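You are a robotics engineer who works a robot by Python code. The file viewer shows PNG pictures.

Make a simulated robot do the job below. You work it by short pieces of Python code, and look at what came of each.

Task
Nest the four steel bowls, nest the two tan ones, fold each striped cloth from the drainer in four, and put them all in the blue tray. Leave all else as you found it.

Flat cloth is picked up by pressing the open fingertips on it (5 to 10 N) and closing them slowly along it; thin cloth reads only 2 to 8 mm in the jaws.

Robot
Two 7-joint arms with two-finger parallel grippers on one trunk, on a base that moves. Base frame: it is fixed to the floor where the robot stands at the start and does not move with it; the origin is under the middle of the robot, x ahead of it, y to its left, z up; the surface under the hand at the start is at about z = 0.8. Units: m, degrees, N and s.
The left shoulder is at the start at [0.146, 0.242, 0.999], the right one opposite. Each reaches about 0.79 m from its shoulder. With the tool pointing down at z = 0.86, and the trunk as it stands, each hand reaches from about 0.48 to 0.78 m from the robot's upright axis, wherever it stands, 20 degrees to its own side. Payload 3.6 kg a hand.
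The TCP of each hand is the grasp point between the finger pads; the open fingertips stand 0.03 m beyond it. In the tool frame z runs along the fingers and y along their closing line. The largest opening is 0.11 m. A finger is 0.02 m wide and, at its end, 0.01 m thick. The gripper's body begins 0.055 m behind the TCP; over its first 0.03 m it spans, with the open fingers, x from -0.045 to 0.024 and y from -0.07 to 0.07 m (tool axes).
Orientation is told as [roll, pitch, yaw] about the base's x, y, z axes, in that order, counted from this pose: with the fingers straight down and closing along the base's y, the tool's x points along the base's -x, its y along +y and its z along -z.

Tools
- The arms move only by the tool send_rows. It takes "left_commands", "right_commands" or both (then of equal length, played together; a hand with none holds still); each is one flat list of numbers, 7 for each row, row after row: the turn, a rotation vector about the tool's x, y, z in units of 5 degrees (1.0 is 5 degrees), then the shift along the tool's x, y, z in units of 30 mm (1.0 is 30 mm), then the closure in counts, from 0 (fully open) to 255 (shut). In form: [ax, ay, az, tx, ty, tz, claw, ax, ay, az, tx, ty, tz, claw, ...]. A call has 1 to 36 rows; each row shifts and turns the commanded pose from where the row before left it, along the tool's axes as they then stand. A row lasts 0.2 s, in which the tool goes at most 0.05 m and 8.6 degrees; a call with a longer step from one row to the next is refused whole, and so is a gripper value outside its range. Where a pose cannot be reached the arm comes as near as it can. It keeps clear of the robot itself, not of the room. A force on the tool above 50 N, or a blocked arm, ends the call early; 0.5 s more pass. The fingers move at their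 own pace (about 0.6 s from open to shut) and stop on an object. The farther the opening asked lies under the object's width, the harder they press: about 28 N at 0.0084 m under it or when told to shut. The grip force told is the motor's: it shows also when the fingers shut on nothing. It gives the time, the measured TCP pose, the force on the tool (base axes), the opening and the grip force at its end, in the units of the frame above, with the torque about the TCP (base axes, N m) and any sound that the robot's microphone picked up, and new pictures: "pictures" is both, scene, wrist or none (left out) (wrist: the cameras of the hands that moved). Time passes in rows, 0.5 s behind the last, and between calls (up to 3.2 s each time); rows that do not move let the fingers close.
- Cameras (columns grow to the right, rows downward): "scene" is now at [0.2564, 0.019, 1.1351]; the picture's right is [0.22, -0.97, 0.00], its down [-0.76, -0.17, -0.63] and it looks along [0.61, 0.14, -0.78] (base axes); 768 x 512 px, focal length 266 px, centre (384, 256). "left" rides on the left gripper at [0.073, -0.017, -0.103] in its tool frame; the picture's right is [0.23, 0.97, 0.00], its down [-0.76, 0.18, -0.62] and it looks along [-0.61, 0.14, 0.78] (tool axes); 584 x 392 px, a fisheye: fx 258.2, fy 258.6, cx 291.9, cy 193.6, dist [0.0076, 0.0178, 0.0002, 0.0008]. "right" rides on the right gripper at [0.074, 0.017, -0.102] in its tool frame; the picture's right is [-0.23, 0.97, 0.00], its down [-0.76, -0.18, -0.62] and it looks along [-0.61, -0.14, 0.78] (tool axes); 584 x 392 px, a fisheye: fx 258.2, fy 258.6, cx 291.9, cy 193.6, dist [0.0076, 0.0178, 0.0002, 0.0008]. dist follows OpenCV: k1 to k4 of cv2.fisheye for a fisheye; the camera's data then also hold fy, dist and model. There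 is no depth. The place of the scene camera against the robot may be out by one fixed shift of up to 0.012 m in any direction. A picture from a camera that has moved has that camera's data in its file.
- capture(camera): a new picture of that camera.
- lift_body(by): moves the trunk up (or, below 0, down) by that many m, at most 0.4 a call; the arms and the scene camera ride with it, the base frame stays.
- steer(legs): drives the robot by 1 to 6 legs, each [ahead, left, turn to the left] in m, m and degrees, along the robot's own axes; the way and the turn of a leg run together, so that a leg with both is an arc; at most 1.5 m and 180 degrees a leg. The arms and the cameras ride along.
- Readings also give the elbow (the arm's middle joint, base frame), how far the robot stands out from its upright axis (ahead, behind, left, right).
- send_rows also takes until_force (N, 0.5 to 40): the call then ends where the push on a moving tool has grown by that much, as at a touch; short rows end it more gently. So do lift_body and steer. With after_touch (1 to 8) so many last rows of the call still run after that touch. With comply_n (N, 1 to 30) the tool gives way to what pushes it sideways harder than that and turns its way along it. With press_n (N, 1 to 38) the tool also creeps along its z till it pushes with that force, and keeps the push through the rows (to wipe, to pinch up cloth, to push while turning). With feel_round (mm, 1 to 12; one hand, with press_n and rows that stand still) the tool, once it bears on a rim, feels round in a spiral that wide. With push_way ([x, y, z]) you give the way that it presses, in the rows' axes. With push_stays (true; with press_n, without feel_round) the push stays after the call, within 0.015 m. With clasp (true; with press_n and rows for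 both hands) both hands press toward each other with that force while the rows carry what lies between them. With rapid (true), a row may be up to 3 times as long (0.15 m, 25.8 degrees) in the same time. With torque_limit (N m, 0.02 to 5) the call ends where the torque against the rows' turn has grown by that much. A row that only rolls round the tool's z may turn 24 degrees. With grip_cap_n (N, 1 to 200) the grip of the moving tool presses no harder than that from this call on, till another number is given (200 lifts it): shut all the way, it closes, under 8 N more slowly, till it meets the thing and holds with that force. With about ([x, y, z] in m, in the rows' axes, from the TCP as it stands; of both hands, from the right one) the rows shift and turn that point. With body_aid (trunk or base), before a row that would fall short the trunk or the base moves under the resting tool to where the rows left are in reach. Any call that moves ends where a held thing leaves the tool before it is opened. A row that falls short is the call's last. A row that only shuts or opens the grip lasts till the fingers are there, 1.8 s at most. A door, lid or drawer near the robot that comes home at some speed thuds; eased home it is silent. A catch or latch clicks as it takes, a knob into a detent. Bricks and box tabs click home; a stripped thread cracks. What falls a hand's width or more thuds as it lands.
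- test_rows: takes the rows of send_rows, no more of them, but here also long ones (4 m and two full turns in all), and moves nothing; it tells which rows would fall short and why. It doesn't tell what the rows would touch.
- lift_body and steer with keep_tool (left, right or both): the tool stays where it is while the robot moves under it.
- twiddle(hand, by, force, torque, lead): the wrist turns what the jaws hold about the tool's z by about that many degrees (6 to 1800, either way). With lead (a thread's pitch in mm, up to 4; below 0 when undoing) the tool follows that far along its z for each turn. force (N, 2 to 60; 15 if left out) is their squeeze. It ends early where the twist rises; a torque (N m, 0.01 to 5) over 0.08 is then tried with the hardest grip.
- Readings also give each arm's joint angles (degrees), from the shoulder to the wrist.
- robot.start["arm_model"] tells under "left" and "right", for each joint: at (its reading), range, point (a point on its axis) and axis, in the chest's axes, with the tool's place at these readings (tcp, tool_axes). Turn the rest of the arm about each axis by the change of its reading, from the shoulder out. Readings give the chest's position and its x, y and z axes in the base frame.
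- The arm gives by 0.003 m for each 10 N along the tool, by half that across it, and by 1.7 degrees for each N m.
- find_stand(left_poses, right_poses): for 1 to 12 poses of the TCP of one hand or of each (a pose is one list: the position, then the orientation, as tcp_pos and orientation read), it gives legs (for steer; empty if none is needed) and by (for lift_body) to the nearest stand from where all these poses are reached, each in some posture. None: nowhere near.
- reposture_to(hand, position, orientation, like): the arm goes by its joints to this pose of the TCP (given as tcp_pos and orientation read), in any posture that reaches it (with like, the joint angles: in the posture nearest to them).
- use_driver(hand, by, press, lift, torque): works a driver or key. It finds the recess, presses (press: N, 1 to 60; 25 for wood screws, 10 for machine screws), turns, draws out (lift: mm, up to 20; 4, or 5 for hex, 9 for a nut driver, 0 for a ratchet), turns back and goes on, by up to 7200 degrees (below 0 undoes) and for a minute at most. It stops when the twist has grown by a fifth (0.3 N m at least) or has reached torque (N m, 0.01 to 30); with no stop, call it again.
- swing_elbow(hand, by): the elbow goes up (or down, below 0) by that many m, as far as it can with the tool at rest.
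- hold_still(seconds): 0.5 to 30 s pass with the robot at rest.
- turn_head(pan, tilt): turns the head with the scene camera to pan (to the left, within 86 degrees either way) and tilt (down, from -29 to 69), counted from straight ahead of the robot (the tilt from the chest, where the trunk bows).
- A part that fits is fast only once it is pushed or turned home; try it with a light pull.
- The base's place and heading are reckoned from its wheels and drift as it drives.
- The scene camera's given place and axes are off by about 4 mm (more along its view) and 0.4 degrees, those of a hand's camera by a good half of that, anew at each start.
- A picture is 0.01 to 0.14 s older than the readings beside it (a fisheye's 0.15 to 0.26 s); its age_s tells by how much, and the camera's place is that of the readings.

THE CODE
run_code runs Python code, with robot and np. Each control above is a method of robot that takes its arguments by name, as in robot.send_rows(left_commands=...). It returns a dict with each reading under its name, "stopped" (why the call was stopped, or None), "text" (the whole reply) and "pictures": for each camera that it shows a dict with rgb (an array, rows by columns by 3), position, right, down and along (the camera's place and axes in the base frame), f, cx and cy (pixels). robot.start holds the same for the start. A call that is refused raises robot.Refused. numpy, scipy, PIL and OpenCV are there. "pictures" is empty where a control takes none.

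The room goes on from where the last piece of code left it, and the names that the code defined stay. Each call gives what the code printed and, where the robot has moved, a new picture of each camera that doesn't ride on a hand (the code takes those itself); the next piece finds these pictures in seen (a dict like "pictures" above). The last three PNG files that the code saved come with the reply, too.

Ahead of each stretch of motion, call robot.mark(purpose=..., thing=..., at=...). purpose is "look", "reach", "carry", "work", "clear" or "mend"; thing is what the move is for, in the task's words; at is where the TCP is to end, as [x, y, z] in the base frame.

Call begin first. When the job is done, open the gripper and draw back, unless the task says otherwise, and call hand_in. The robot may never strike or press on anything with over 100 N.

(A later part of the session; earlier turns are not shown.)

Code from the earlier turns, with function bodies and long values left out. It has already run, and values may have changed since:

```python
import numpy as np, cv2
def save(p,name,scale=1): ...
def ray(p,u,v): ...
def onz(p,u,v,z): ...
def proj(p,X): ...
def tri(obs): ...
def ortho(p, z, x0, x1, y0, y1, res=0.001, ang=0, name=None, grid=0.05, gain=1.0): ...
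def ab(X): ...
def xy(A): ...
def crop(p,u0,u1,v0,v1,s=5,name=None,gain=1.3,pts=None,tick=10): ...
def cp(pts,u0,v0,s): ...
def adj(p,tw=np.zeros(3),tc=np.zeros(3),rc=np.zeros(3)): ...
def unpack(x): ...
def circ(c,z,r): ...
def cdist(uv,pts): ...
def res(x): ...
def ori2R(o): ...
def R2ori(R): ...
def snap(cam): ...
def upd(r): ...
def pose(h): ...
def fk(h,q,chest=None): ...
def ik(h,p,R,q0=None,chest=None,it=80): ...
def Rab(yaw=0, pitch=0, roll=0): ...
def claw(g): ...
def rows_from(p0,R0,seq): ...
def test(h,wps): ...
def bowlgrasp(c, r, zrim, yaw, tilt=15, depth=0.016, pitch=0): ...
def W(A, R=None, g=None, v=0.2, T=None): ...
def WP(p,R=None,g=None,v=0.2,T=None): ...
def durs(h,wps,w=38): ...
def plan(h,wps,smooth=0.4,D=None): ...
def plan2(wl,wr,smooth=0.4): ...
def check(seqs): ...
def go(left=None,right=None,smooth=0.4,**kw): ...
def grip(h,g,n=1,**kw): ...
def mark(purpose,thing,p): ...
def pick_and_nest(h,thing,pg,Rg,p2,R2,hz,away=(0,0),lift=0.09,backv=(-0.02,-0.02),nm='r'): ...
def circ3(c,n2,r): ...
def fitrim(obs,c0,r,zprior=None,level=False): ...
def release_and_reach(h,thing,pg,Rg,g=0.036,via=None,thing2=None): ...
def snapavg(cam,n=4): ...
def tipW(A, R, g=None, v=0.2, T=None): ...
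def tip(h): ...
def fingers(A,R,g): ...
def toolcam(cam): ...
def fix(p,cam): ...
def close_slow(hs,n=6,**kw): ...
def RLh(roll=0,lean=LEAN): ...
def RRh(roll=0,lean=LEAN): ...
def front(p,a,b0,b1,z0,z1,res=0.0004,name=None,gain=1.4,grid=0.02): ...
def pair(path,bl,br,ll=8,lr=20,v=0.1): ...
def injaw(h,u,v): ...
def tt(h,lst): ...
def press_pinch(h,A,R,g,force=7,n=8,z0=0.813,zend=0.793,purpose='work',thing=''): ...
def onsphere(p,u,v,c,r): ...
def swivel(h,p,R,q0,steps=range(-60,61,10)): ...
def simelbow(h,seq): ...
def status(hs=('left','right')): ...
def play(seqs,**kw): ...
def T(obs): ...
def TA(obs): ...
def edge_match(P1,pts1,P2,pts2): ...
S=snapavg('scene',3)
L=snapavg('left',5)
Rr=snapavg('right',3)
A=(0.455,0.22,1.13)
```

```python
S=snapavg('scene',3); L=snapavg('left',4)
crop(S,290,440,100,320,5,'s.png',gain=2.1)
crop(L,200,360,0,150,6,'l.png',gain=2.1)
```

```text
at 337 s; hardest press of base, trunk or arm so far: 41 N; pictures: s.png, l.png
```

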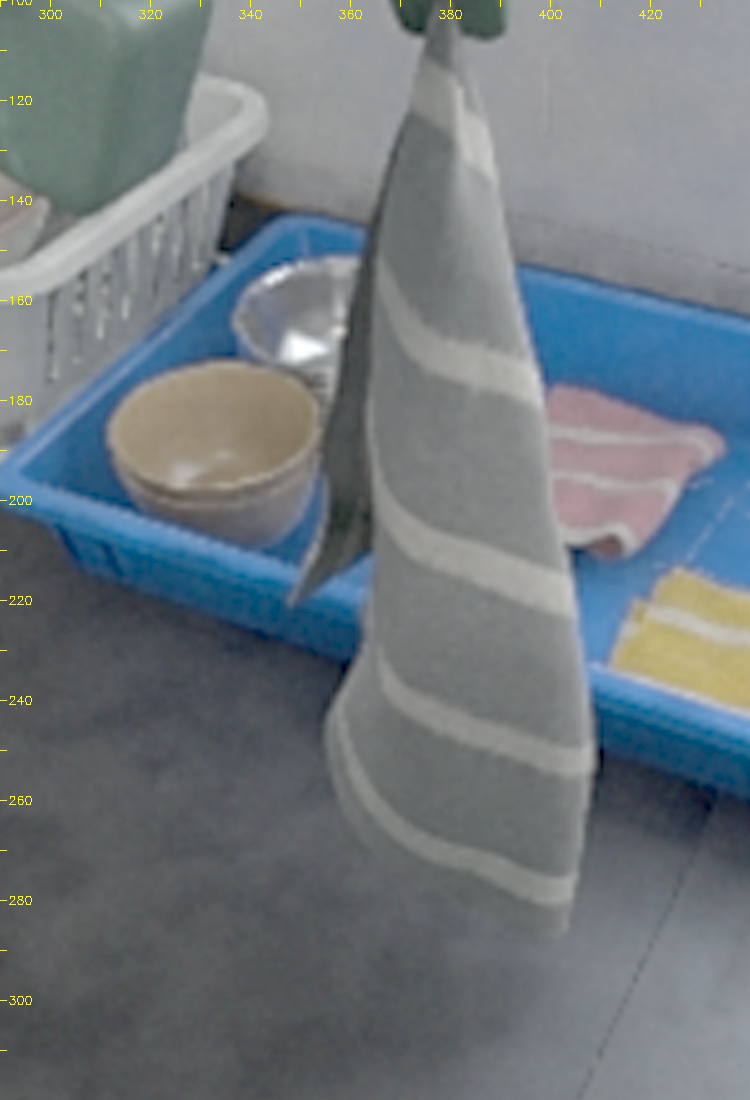

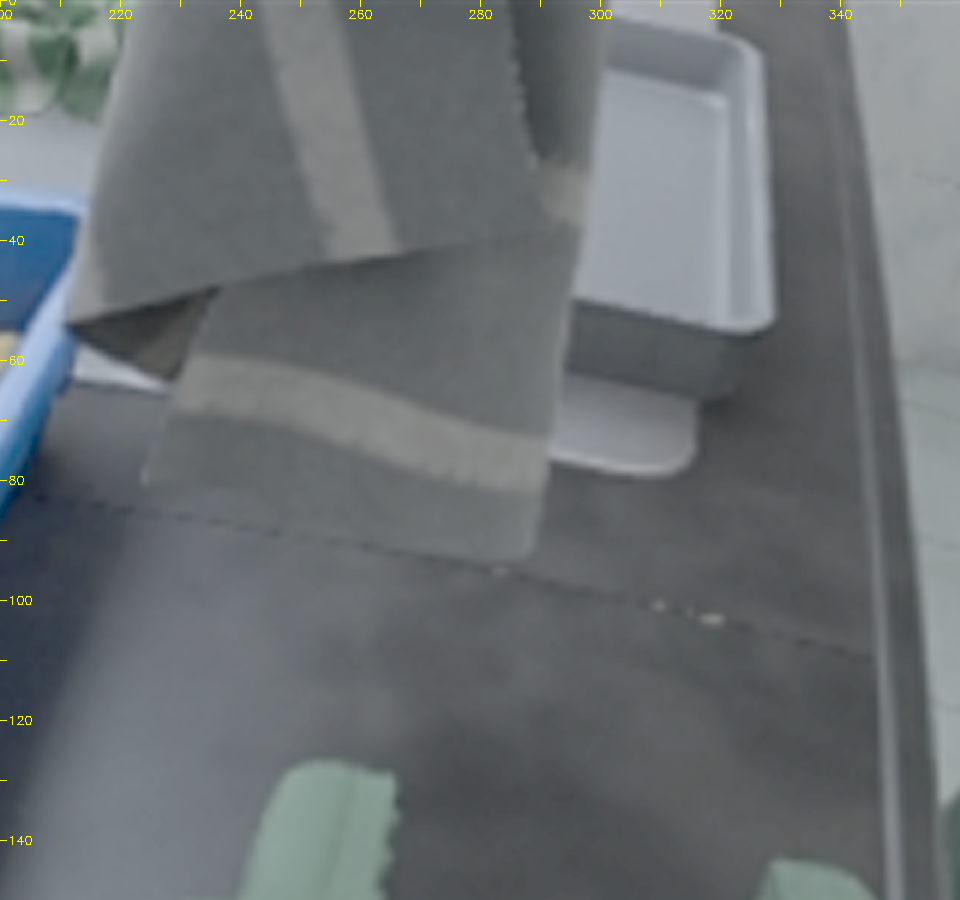

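```python
A=(0.46,0.225,1.13)
seq=[((0.455,0.22,1.13),Rab(-30,26)),(A,Rab(-90,14)),(A,Rab(-150,14)),(A,Rab(-215,14))]
print(tt('right',seq))
print(tt('right',seq+[(A,Rab(-240,14))]))
print(tt('left',[((0.41,0.33,0.94),Rab(110,-66)),((0.435,0.20,0.915),Rab(115,-66))]))
```

```text
every row is in reach
every row is in reach
every row is in reach
at 337 s; hardest press of base, trunk or arm so far: 41 N; pictures: scene
```

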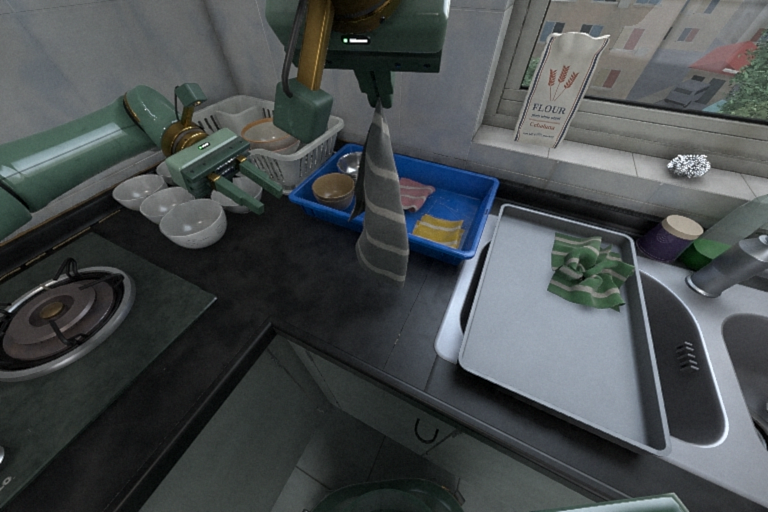

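```python
mark('work','grey striped cloth',xy(A))
r=go(right=[tipW((0.455,0.22,1.13),Rab(-25,26),None,T=1.4),tipW(A,Rab(-90,14),None,T=1.7),tipW(A,Rab(-160,14),None,T=1.8),tipW(A,Rab(-230,14),None,T=2.0)])
```

```text
right tips [0.4603 0.2251 1.13  ] ori [-0.2, -14.0, 101.0] F [-0.3, -0.2, -0.5] gap 0.0019 grip 25.6 q [122.7, 16.4, -71.7, 76.0, -116.9, 132.7, 99.0] elbow [ 0.4885 -0.0716  1.208 ]
  rows 37 err [ 0.0002 -0.0001 -0.    ] 0.5 chest [0.0843, -0.0001, 1.1027]
at 345 s; hardest press of base, trunk or arm so far: 41 N; pictures: scene
```

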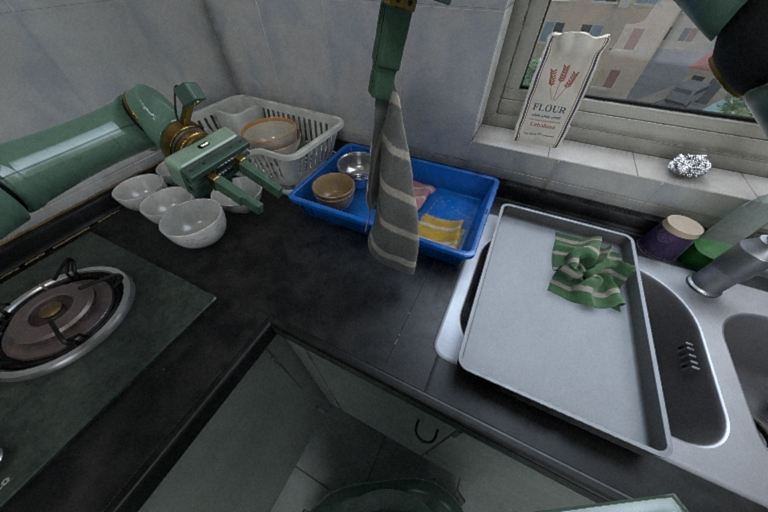

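```python
S=snapavg('scene',3); L=snapavg('left',4); Rr=snapavg('right',3)
crop(S,290,440,100,320,5,'s.png',gain=2.1)
crop(L,200,360,0,150,6,'l.png',gain=2.1)
crop(Rr,180,380,0,190,5,'r.png',gain=1.9)
```

```text
at 345 s; hardest press of base, trunk or arm so far: 41 N; pictures: s.png, l.png, r.png
```

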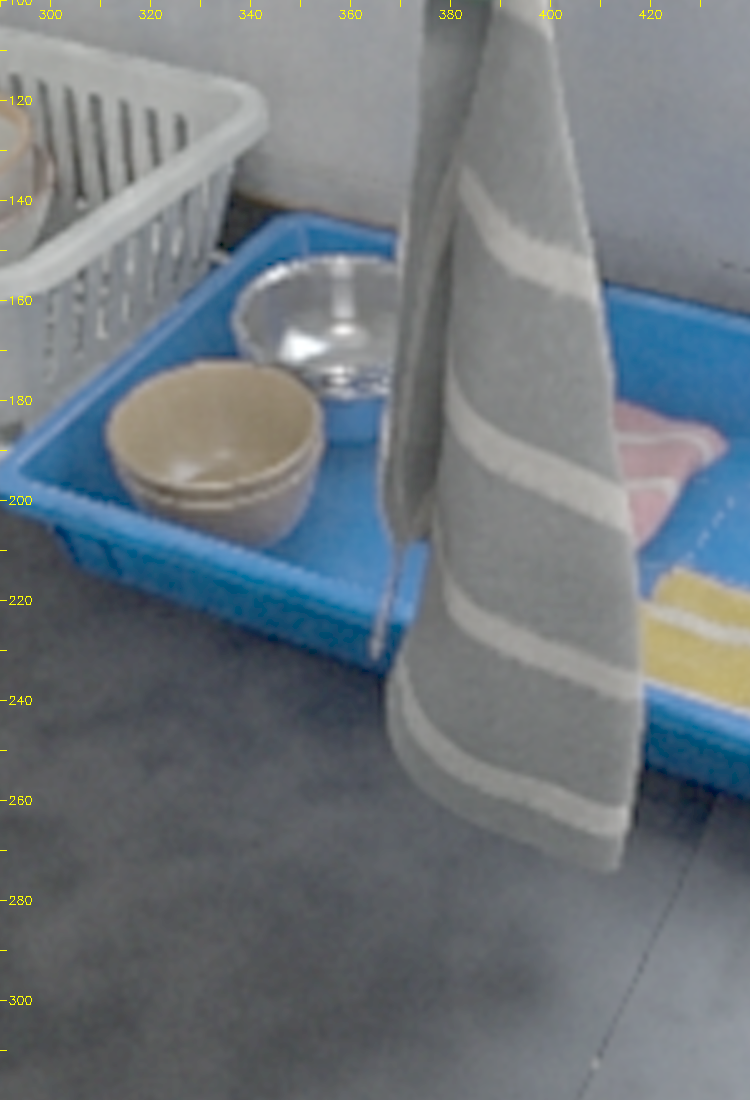

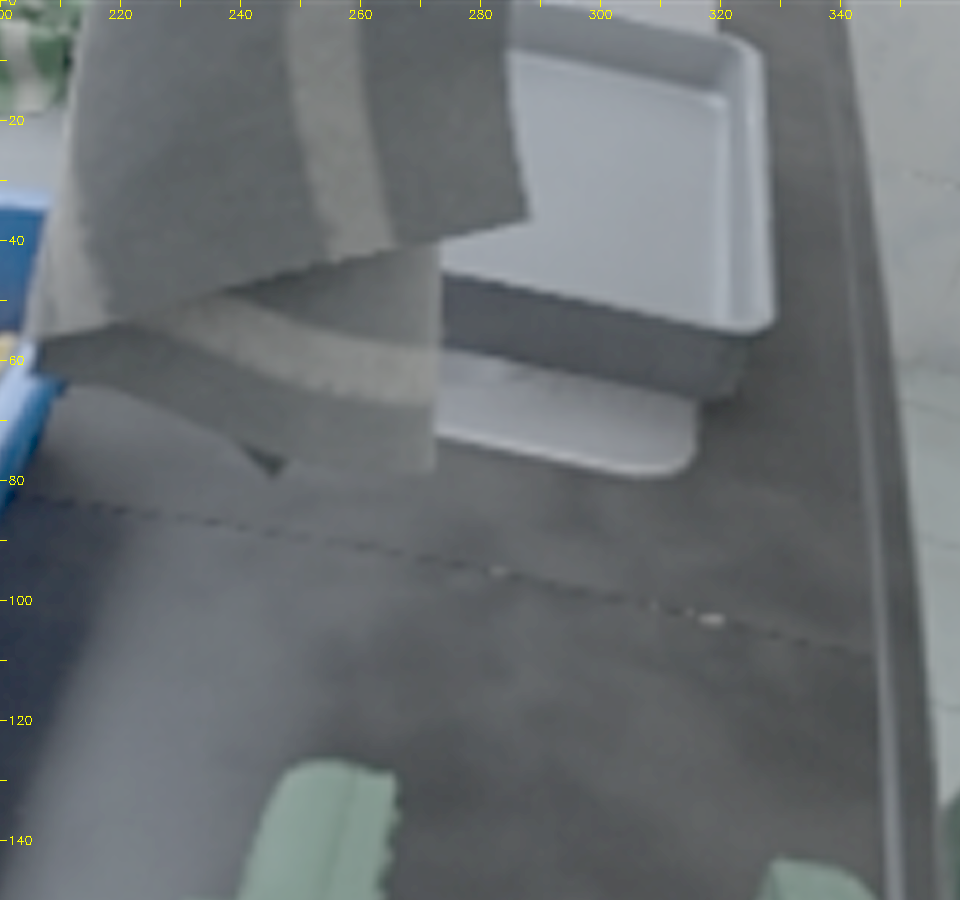

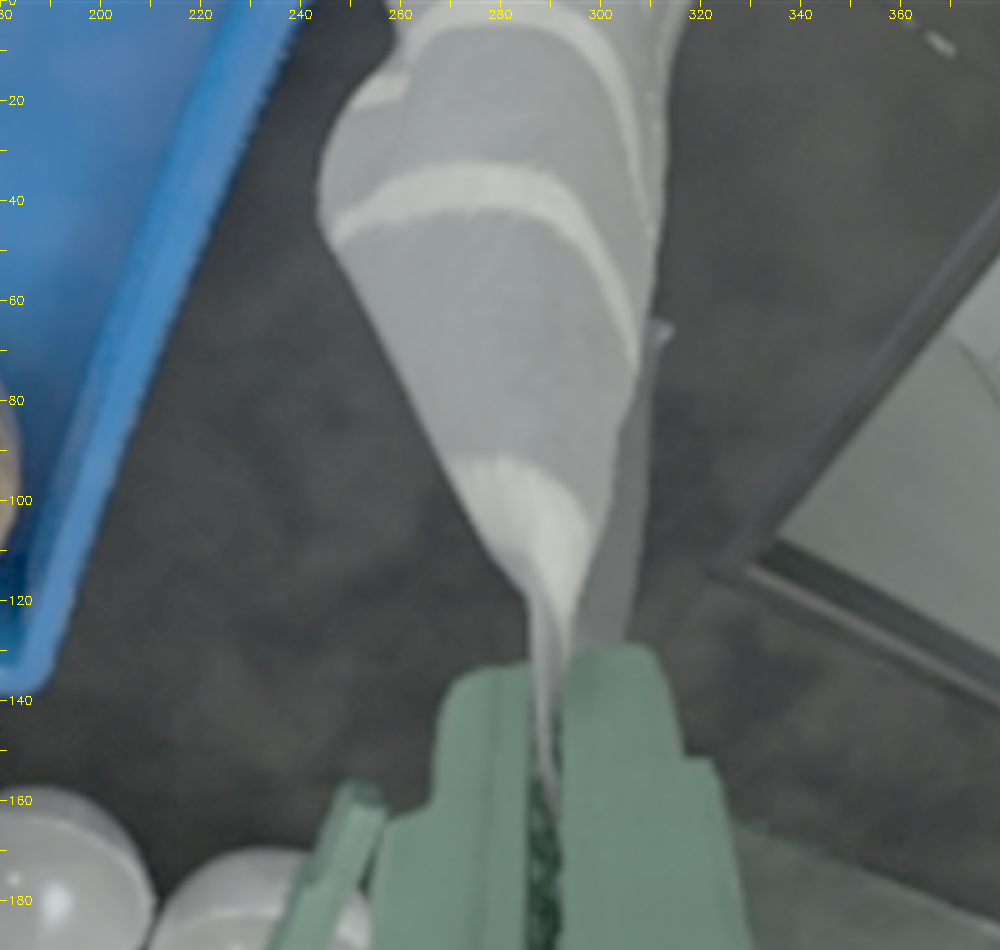

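```python
A=(0.455,0.215,1.125)
print(tt('right',[(A,Rab(-258,-12))]))
mark('work','grey striped cloth',xy(A))
r=go(right=[tipW(A,Rab(-258,-12),None,T=2.0)])
```

```text
every row is in reach
right tips [0.4545 0.2146 1.1242] ori [0.0, 12.3, 72.3] F [-0.4, 0.3, -0.7] gap 0.0019 grip 25.5 q [137.2, 3.3, -95.9, 64.8, -120.3, 148.4, 109.5] elbow [ 0.4311 -0.0205  1.271 ]
  rows 12 err [-0.0006 -0.     -0.0008] 0.4 chest [0.0844, -0.0001, 1.1032]
at 348 s; hardest press of base, trunk or arm so far: 41 N; pictures: scene
```

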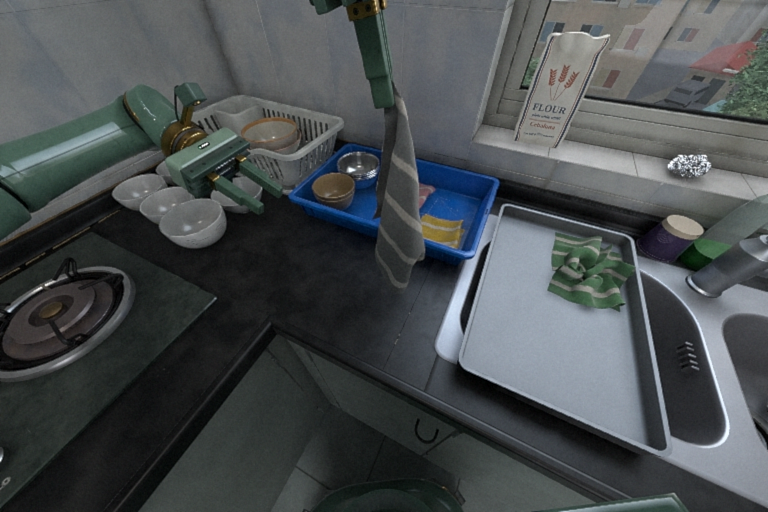

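```python
S=snapavg('scene',3); L=snapavg('left',4); Rr=snapavg('right',3)
crop(S,290,440,100,320,5,'s.png',gain=2.1)
crop(L,200,360,0,150,6,'l.png',gain=2.1)
crop(Rr,180,380,0,190,5,'r.png',gain=1.9)
```

```text
at 349 s; hardest press of base, trunk or arm so far: 41 N; pictures: s.png, l.png, r.png
```

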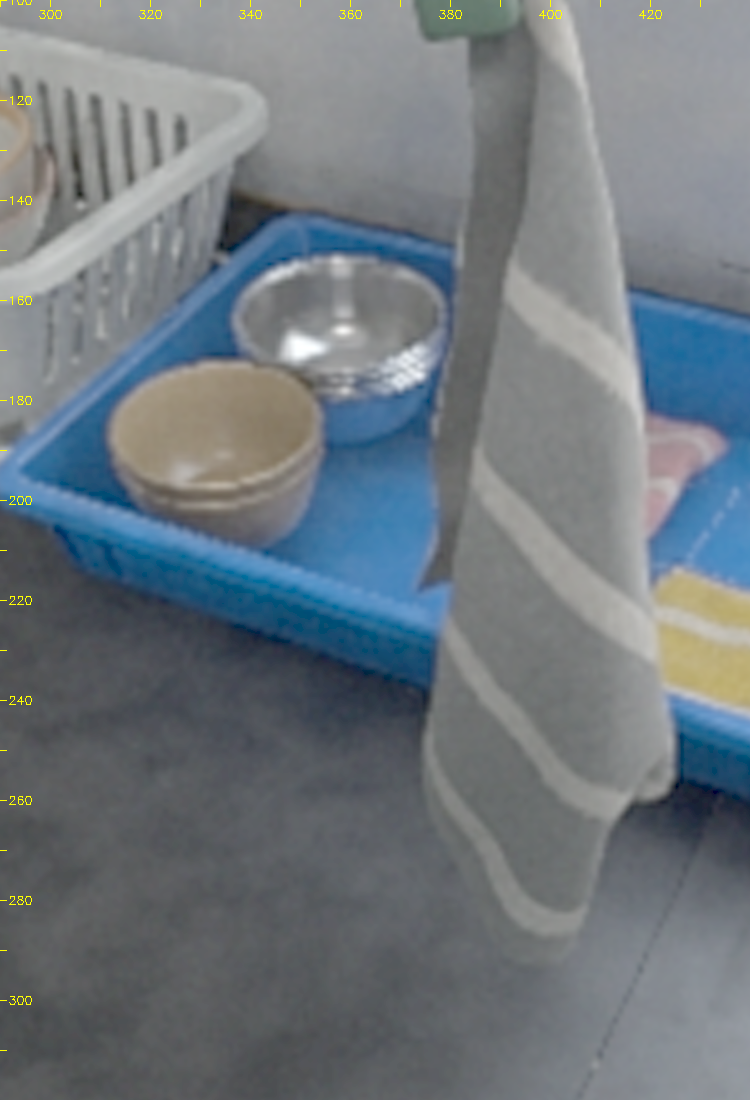

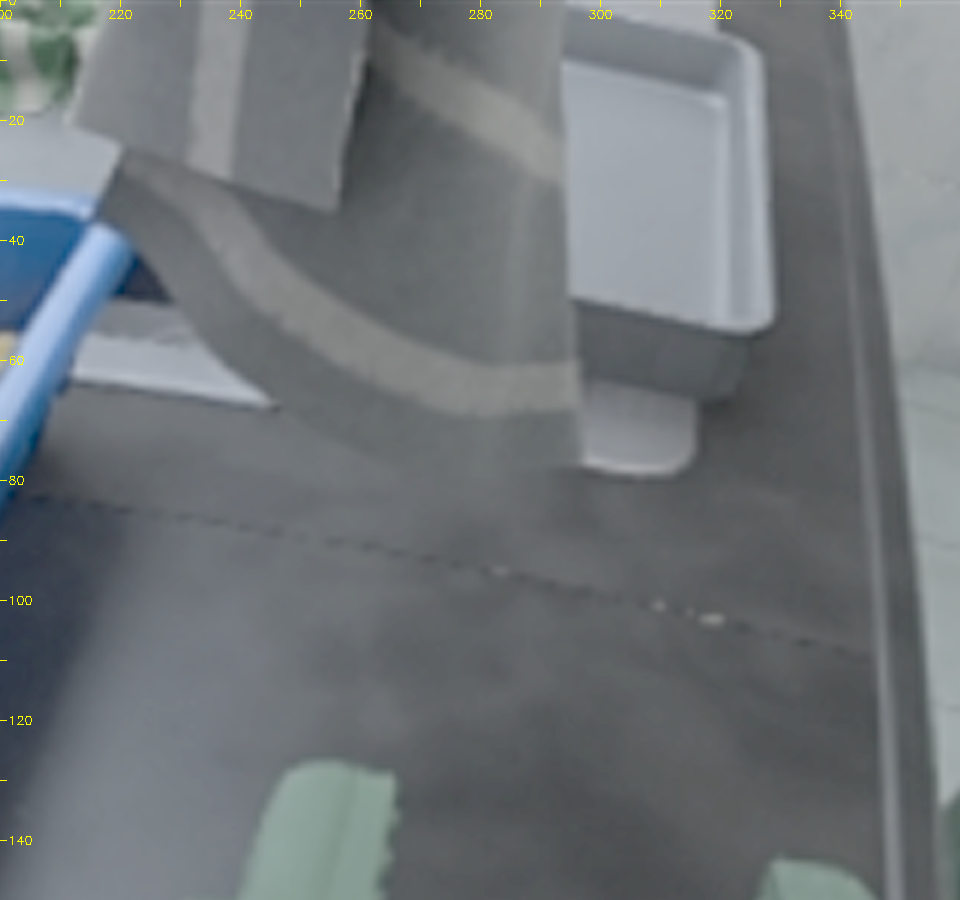

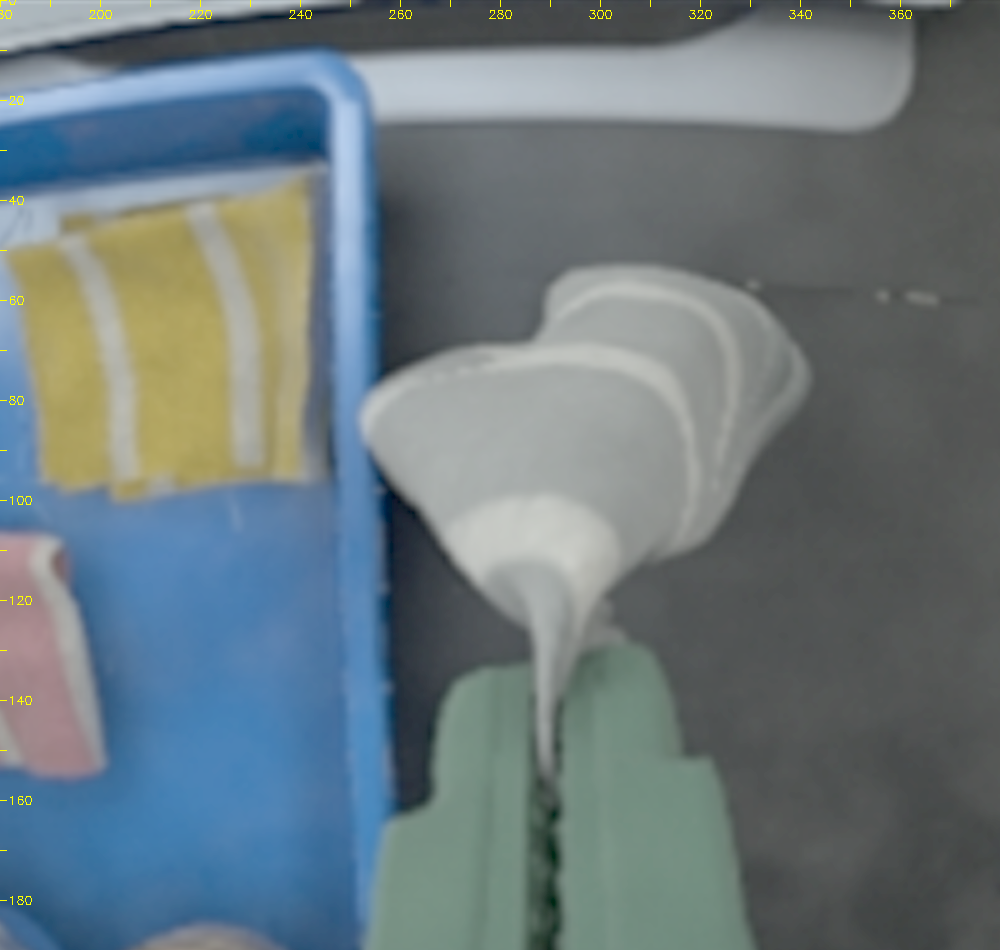

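```python
S=snapavg('scene',3); L=snapavg('left',4)
crop(S,350,410,170,240,12,'s.png',gain=2.1)
crop(L,200,300,0,70,10,'l.png',gain=2.1)
c2=TA([(S,374,218),(L,256,35)]); print(np.linalg.norm(c2-tip('right')))
r0=np.linalg.norm(c2-tip('right'))
for (u,v,dr) in ((236,29,0.002),(212,21,0.012)):
    for rr in (r0+dr-0.005,r0+dr,r0+dr+0.005):
        print((u,v),round(rr,3),onsphere(L,u,v,tip('right'),rr))
for (u,v) in ((236,29),(212,21),(256,35),(262,5)):
    print((u,v),[np.round(ab(onz(L,u,v,z))[:2],3).tolist() for z in (0.96,0.95,0.94,0.93)])
```

```text
[0.455  0.2341 0.9512] [[-0.5, 0.8], [-1.0, -1.2]]
0.17410594622119657
(236, 29) 0.171 [0.4739 0.2381 0.9558]
(236, 29) 0.176 [0.4758 0.2269 0.9498]
(236, 29) 0.181 [0.4776 0.2172 0.9446]
(212, 21) 0.181 [0.5047 0.2152 0.9502]
(212, 21) 0.186 [0.5071 0.2067 0.9458]
(212, 21) 0.191 [0.5093 0.1988 0.9418]
(236, 29) [[0.472, 0.246], [0.476, 0.227], [0.479, 0.209], [0.482, 0.19]]
(212, 21) [[0.499, 0.234], [0.505, 0.215], [0.51, 0.195], [0.516, 0.176]]
(256, 35) [[0.452, 0.252], [0.454, 0.234], [0.456, 0.216], [0.457, 0.198]]
(262, 5) [[0.458, 0.176], [0.46, 0.152], [0.462, 0.127], [0.464, 0.103]]
at 349 s; hardest press of base, trunk or arm so far: 41 N; pictures: s.png, l.png
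```

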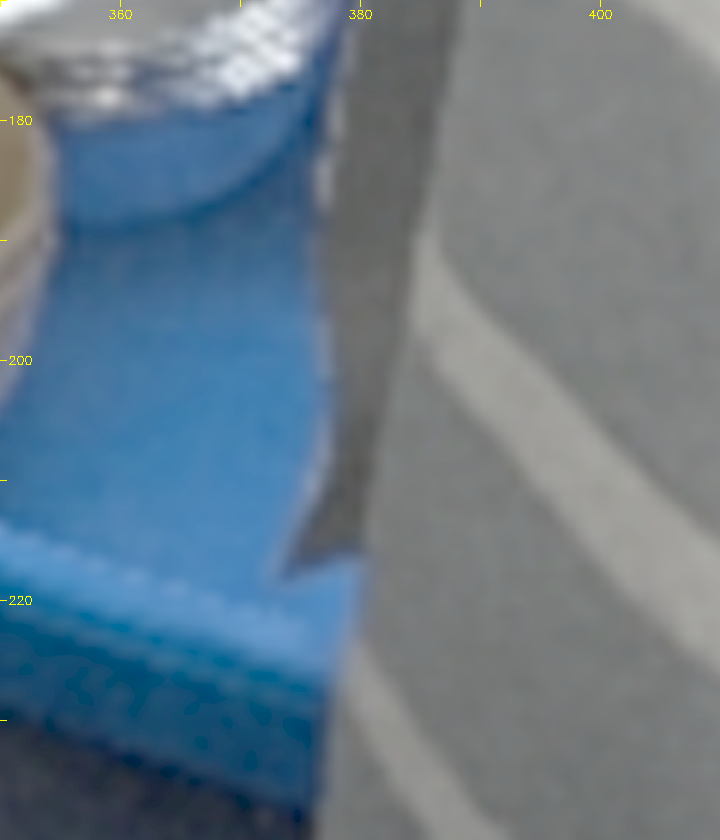

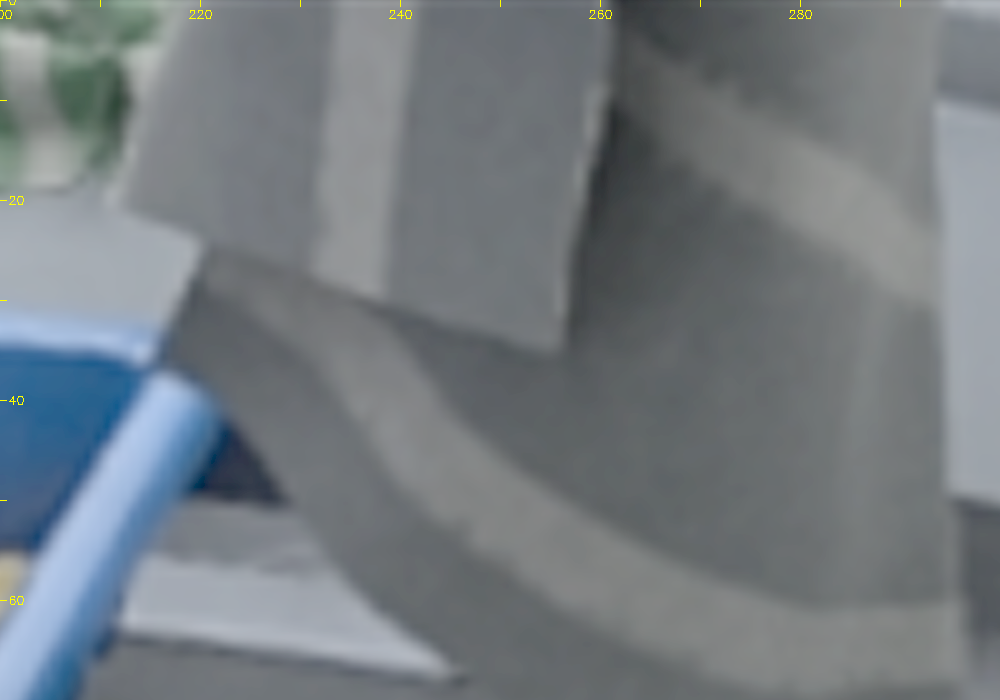

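```python
for yw,pt in ((150,-82),(145,-80),(140,-78),(150,-72)):
    Rg=Rab(yw,pt); zt=ab(Rg[:,2]); G=np.array([0.477,0.224,0.958]); P=G-0.05*zt
    print(yw,pt,np.round(P,3),str(tt('left',[((0.405,0.31,0.97),Rab((88+yw)/2,-72)),(P,Rg),(G,Rg)]))[:400])
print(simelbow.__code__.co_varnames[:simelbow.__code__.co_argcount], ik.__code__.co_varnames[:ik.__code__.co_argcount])
```

```text
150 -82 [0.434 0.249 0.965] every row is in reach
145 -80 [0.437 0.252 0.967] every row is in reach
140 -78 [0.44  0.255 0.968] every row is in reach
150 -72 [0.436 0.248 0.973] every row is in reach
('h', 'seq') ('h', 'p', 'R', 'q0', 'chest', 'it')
at 349 s; hardest press of base, trunk or arm so far: 41 N; pictures: scene
```

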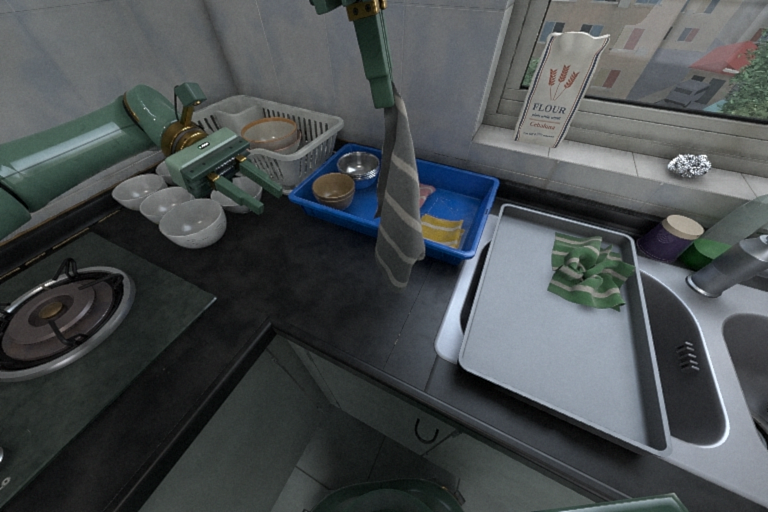

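```python
Rg=Rab(145,-78); zt=ab(Rg[:,2]); G=np.array([0.477,0.223,0.957]); P=G-0.05*zt
mark('reach','grey striped cloth',xy(G))
r=go(left=[tipW((0.408,0.305,0.97),Rab(120,-73),0.03,T=1.3),tipW(P,Rg,0.028,T=1.2)])
S=snapavg('scene',3); L=snapavg('left',4)
crop(S,310,430,150,270,9,'s.png',gain=2.1)
crop(L,220,380,40,200,6,'l.png',gain=2.1)
```

```text
left tips [0.4367 0.2506 0.9678] ori [1.2, 78.1, 116.8] F [0.3, -0.7, 0.6] gap 0.0283 grip 0.0 q [121.5, 43.4, -129.1, 126.9, -44.3, -26.1, -31.9] elbow [0.0791 0.5504 1.1551]
  rows 15 err [-0.0005 -0.0002  0.0004] 0.3 chest [0.0847, -0.0, 1.1021]
at 352 s; hardest press of base, trunk or arm so far: 41 N; pictures: scene, s.png, l.png
```

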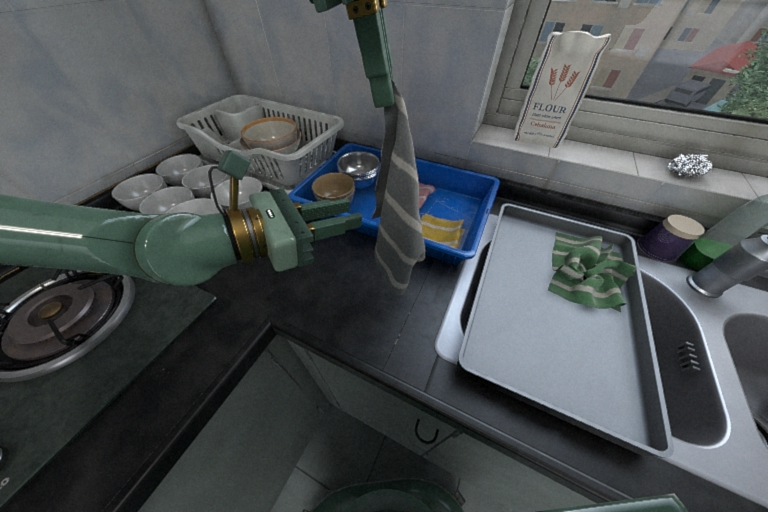

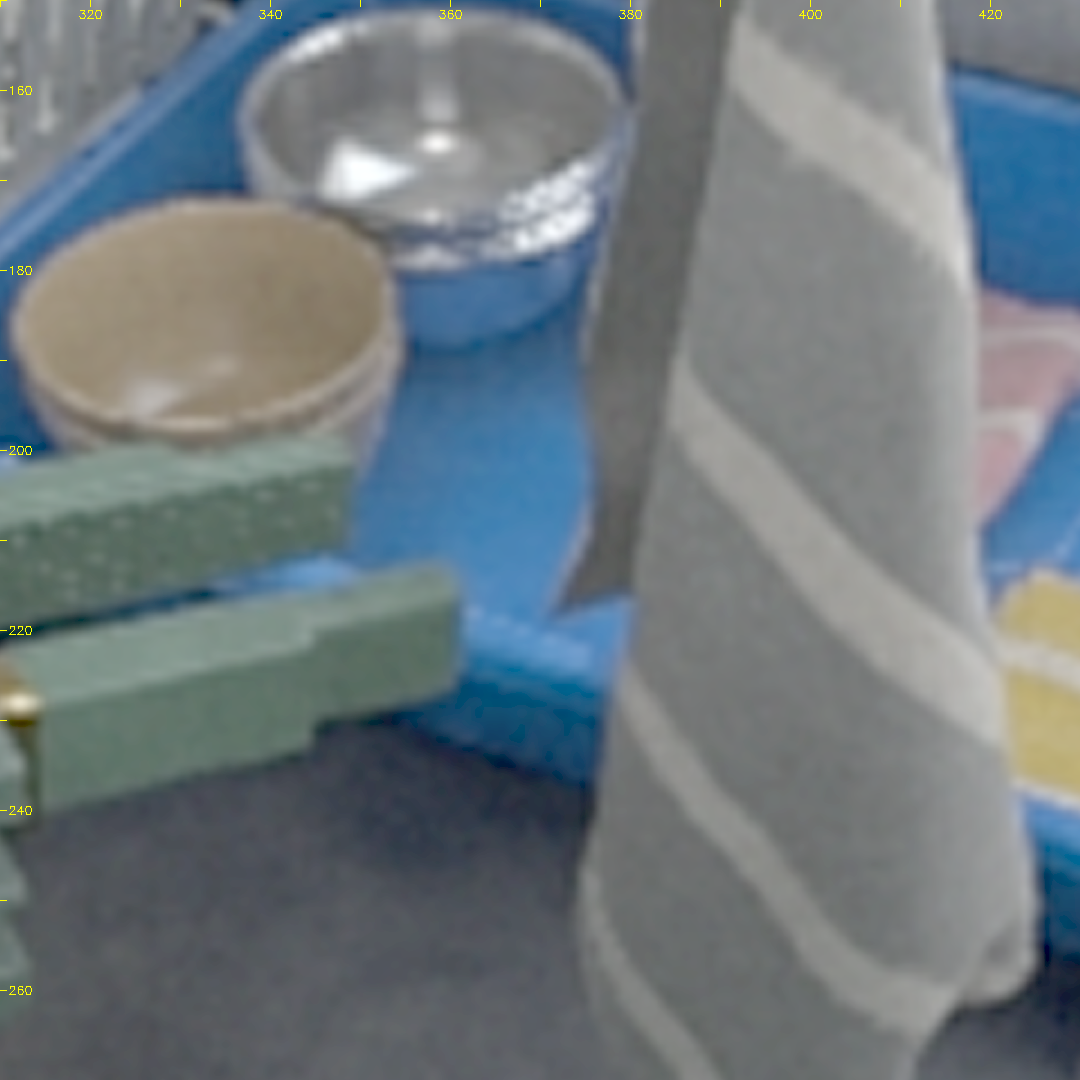

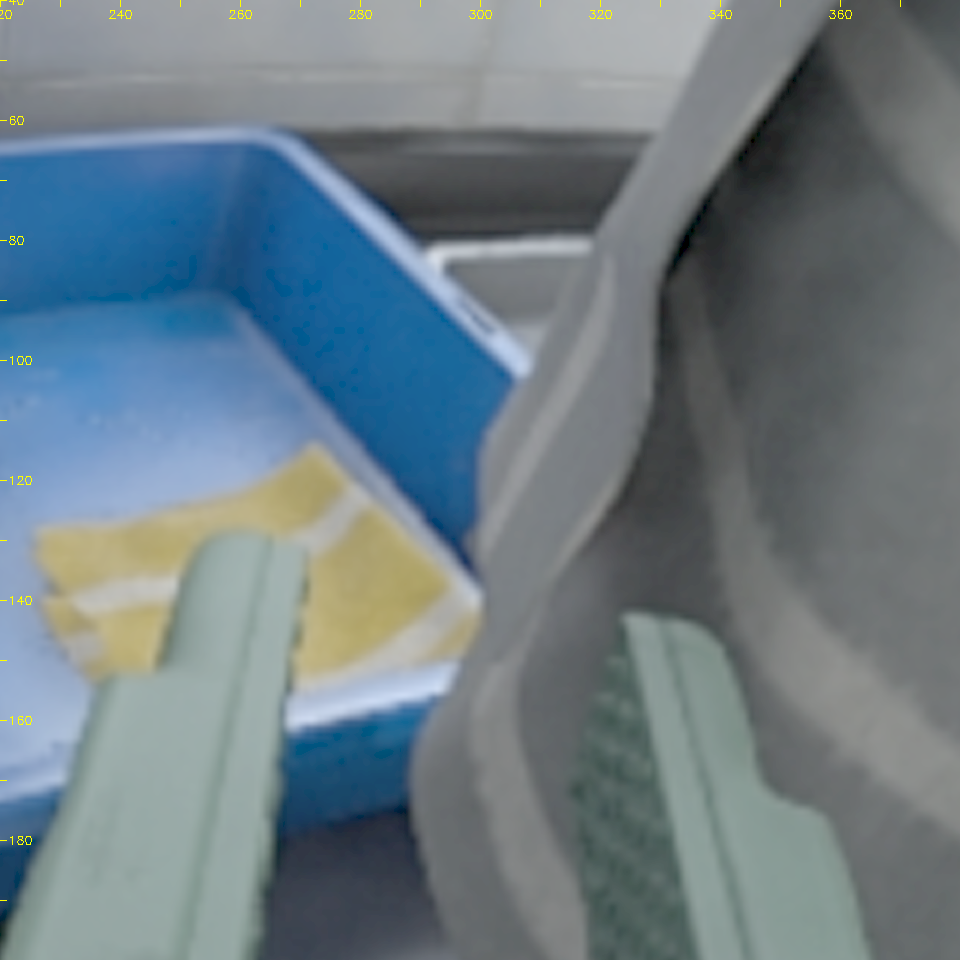

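```python
L=snapavg('left',6)
crop(L,280,350,90,170,12,'l.png',gain=2.6)
c2=TA([(S,371.5,218.5),(L,303,148)])
print('edge');TA([(S,376,200),(L,328,105)])
p,Rm=pose('left')[:2]
print('corner in tool',np.round(Rm.T@(xy(c2)-p),4))
for (u,v) in ((299,136),(328,105)):
    print((u,v),[np.round(Rm.T@(onz(L,u,v,z)-p),4).tolist() for z in (0.98,0.97,0.96,0.95,0.94)])
print(tt('left',[(G,Rg),((0.46,0.28,1.0),Rab(120,-50)),((0.45,0.35,1.035),RLh(0,8))]))
```

```text
[0.4479 0.2339 0.9569] [[-0.0, 0.1], [-0.0, -0.3]]
edge
[0.4491 0.2259 0.9918] [[-0.3, 1.4], [-0.6, -3.4]]
corner in tool [-0.0069  0.0073  0.0507]
(299, 136) [[0.0119, -0.0007, 0.0271], [0.0048, 0.0014, 0.0423], [-0.0022, 0.0036, 0.0575], [-0.0092, 0.0057, 0.0726], [-0.0163, 0.0078, 0.0878]]
(328, 105) [[0.0205, 0.0186, 0.0687], [0.0145, 0.023, 0.0888], [0.0085, 0.0274, 0.1089], [0.0025, 0.0318, 0.129], [-0.0035, 0.0362, 0.149]]
every row is in reach
at 352 s; hardest press of base, trunk or arm so far: 41 N; pictures: scene, l.png
```

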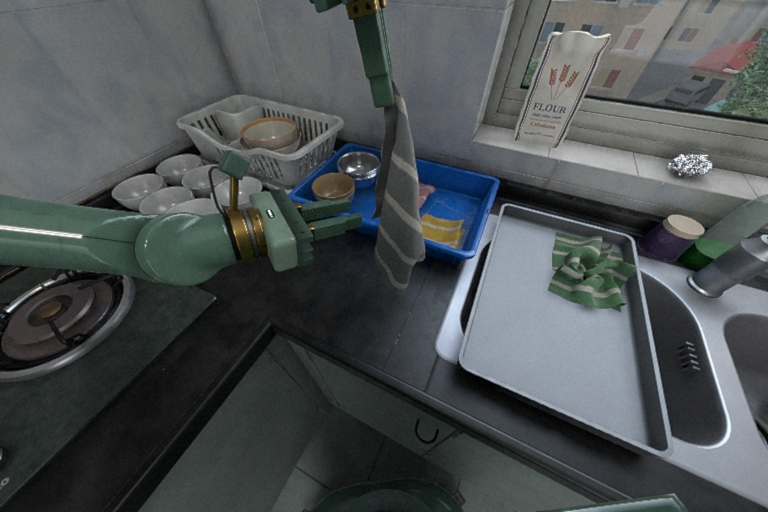

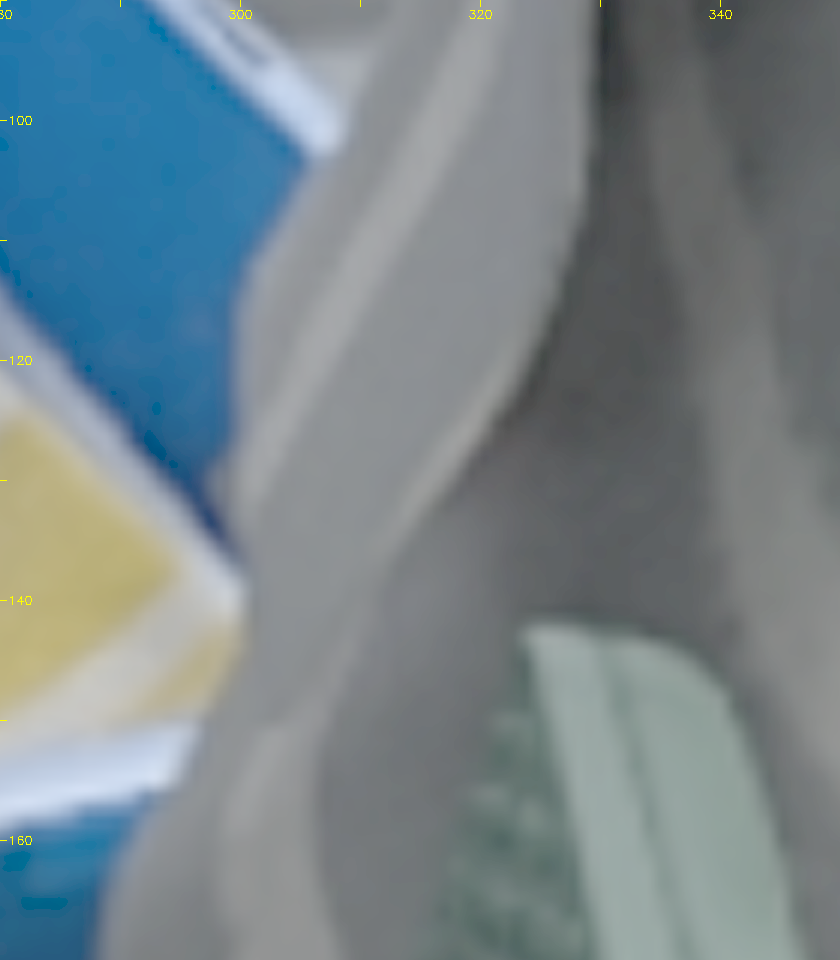

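```python
xt,yt,zt=[ab(Rg[:,i]) for i in range(3)]
P1=P+0.0075*yt+0.014*zt-0.002*xt; G=P+0.0085*yt+0.050*zt-0.002*xt
mark('reach','grey striped cloth',xy(G))
r=go(left=[tipW(P1,Rg,0.028,T=0.5),tipW(G,Rg,0.028,T=0.7)])
S=snapavg('scene',3); L=snapavg('left',4)
crop(S,310,430,150,270,9,'s.png',gain=2.1)
crop(L,230,380,80,240,6,'l.png',gain=2.3)
```

```text
left tips [0.4726 0.216  0.9542] ori [-0.4, 77.7, 115.1] F [0.1, -0.9, 0.2] gap 0.0283 grip 0.0 q [118.7, 32.7, -127.3, 120.8, -36.5, -31.0, -33.7] elbow [0.1329 0.5244 1.1533]
  rows 8 err [ 0.0006 -0.0007 -0.0007] 0.3 chest [0.0847, -0.0001, 1.1021]
at 355 s; hardest press of base, trunk or arm so far: 41 N; pictures: scene, s.png, l.png
```

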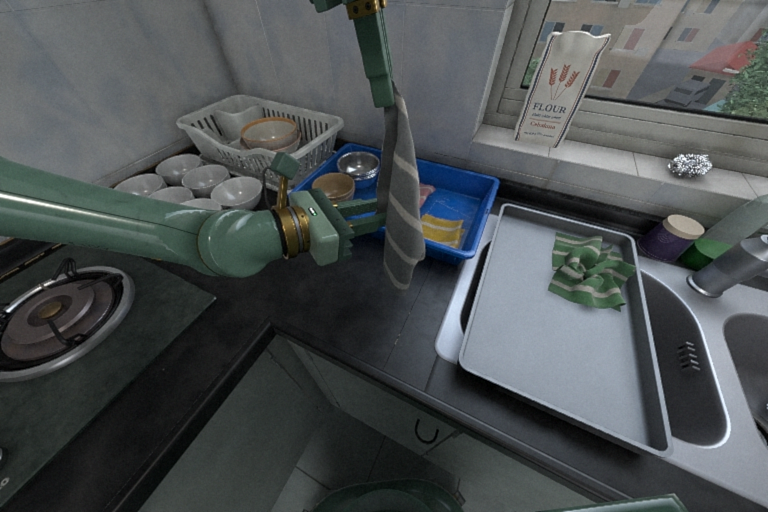

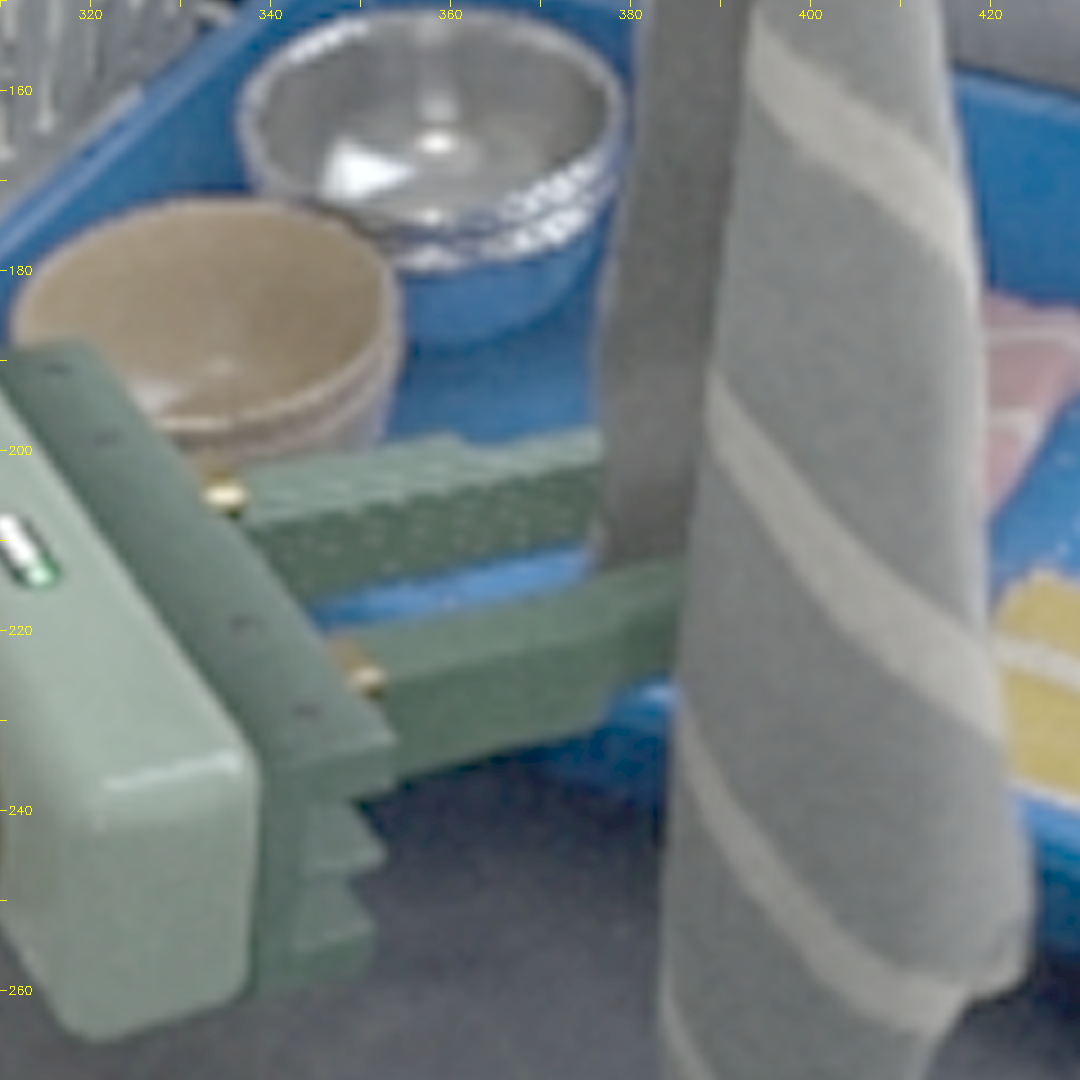

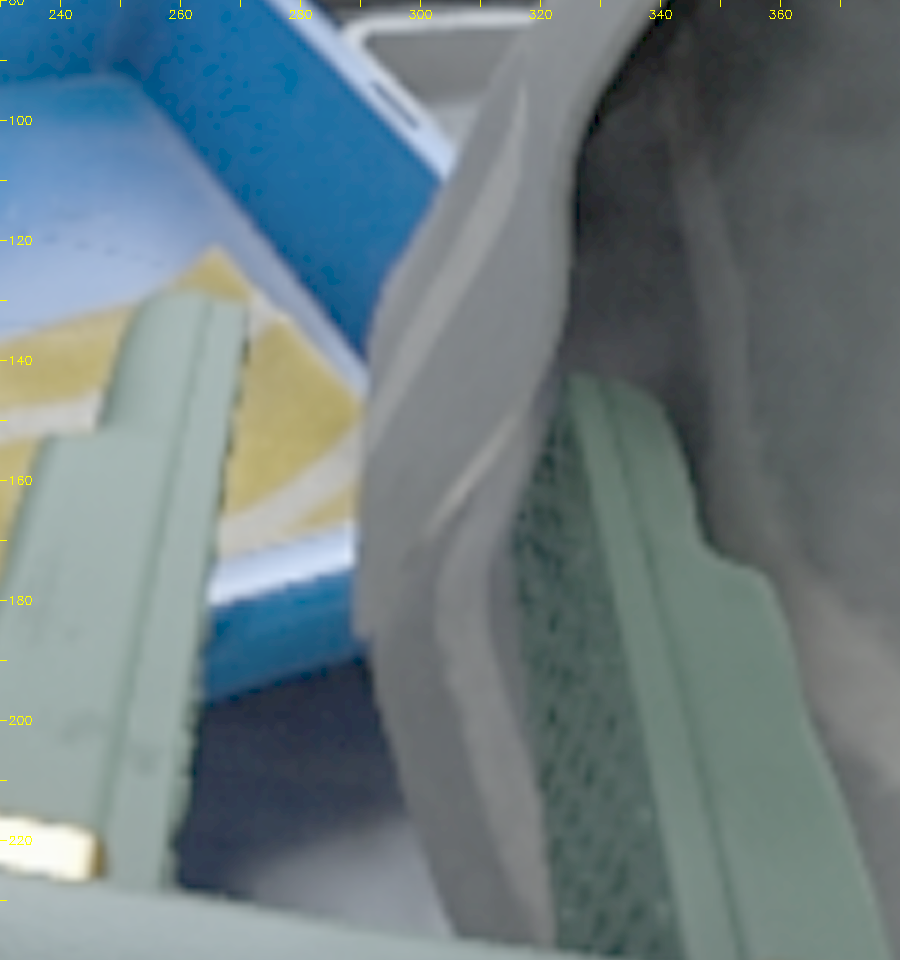

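```python
mark('work','grey striped cloth',xy(G))
r=close_slow('left',4)
S=snapavg('scene',3); L=snapavg('left',4)
crop(S,310,430,150,270,9,'s.png',gain=2.1)
crop(L,230,380,80,240,6,'l.png',gain=2.3)
print(np.linalg.norm(tip('left')-tip('right')))
from scipy.spatial.transform import Rotation as Rot
def RRm(lam,phi,rho=0):
    # right hand: fingers lean toward +b by lam, tool x from +a (phi=0) turning toward down/-b (phi=90); rho tilts fingers toward +a
    l=np.radians(lam); f=np.array([0,np.sin(l),-np.cos(l)]); x0=np.array([1.,0,0]); x1=np.array([0,-np.cos(l),-np.sin(l)])
    x=np.cos(np.radians(phi))*x0+np.sin(np.radians(phi))*x1
    M=np.c_[x,np.cross(f,x),f]
    M=Rot.from_rotvec([0,-np.radians(rho),0]).as_matrix()@M
    return np.c_[[xy(M[:,i]) for i in range(3)]].T
print(np.round(RRm(0,0)-Rab(-180),3).max(), np.round(RRm(40,90)-Rab(-270,40),3).max(), np.round(ab(RRm(0,0,10)[:,2]),3))
for lam,phi in ((45,90),(45,70),(45,55),(45,40)):
    print(lam,phi,str(tt('right',[((0.45,0.19,1.09),RRm(18,78)),((0.44,0.175,1.04),RRm(lam,phi))]))[:300])
```

```text
left tips [0.4722 0.2166 0.955 ] ori [-0.7, 77.8, 114.8] F [0.0, -0.7, 0.2] gap 0.0019 grip 28.2 q [118.7, 32.9, -127.3, 120.9, -36.6, -30.9, -33.8] elbow [0.1317 0.5248 1.1519]
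0.17038357670465457
0.0 0.0 [ 0.174  0.    -0.985]
45 90 every row is in reach
45 70 every row is in reach
45 55 every row is in reach
45 40 every row is in reach
at 356 s; hardest press of base, trunk or arm so far: 41 N; pictures: scene, s.png, l.png
```

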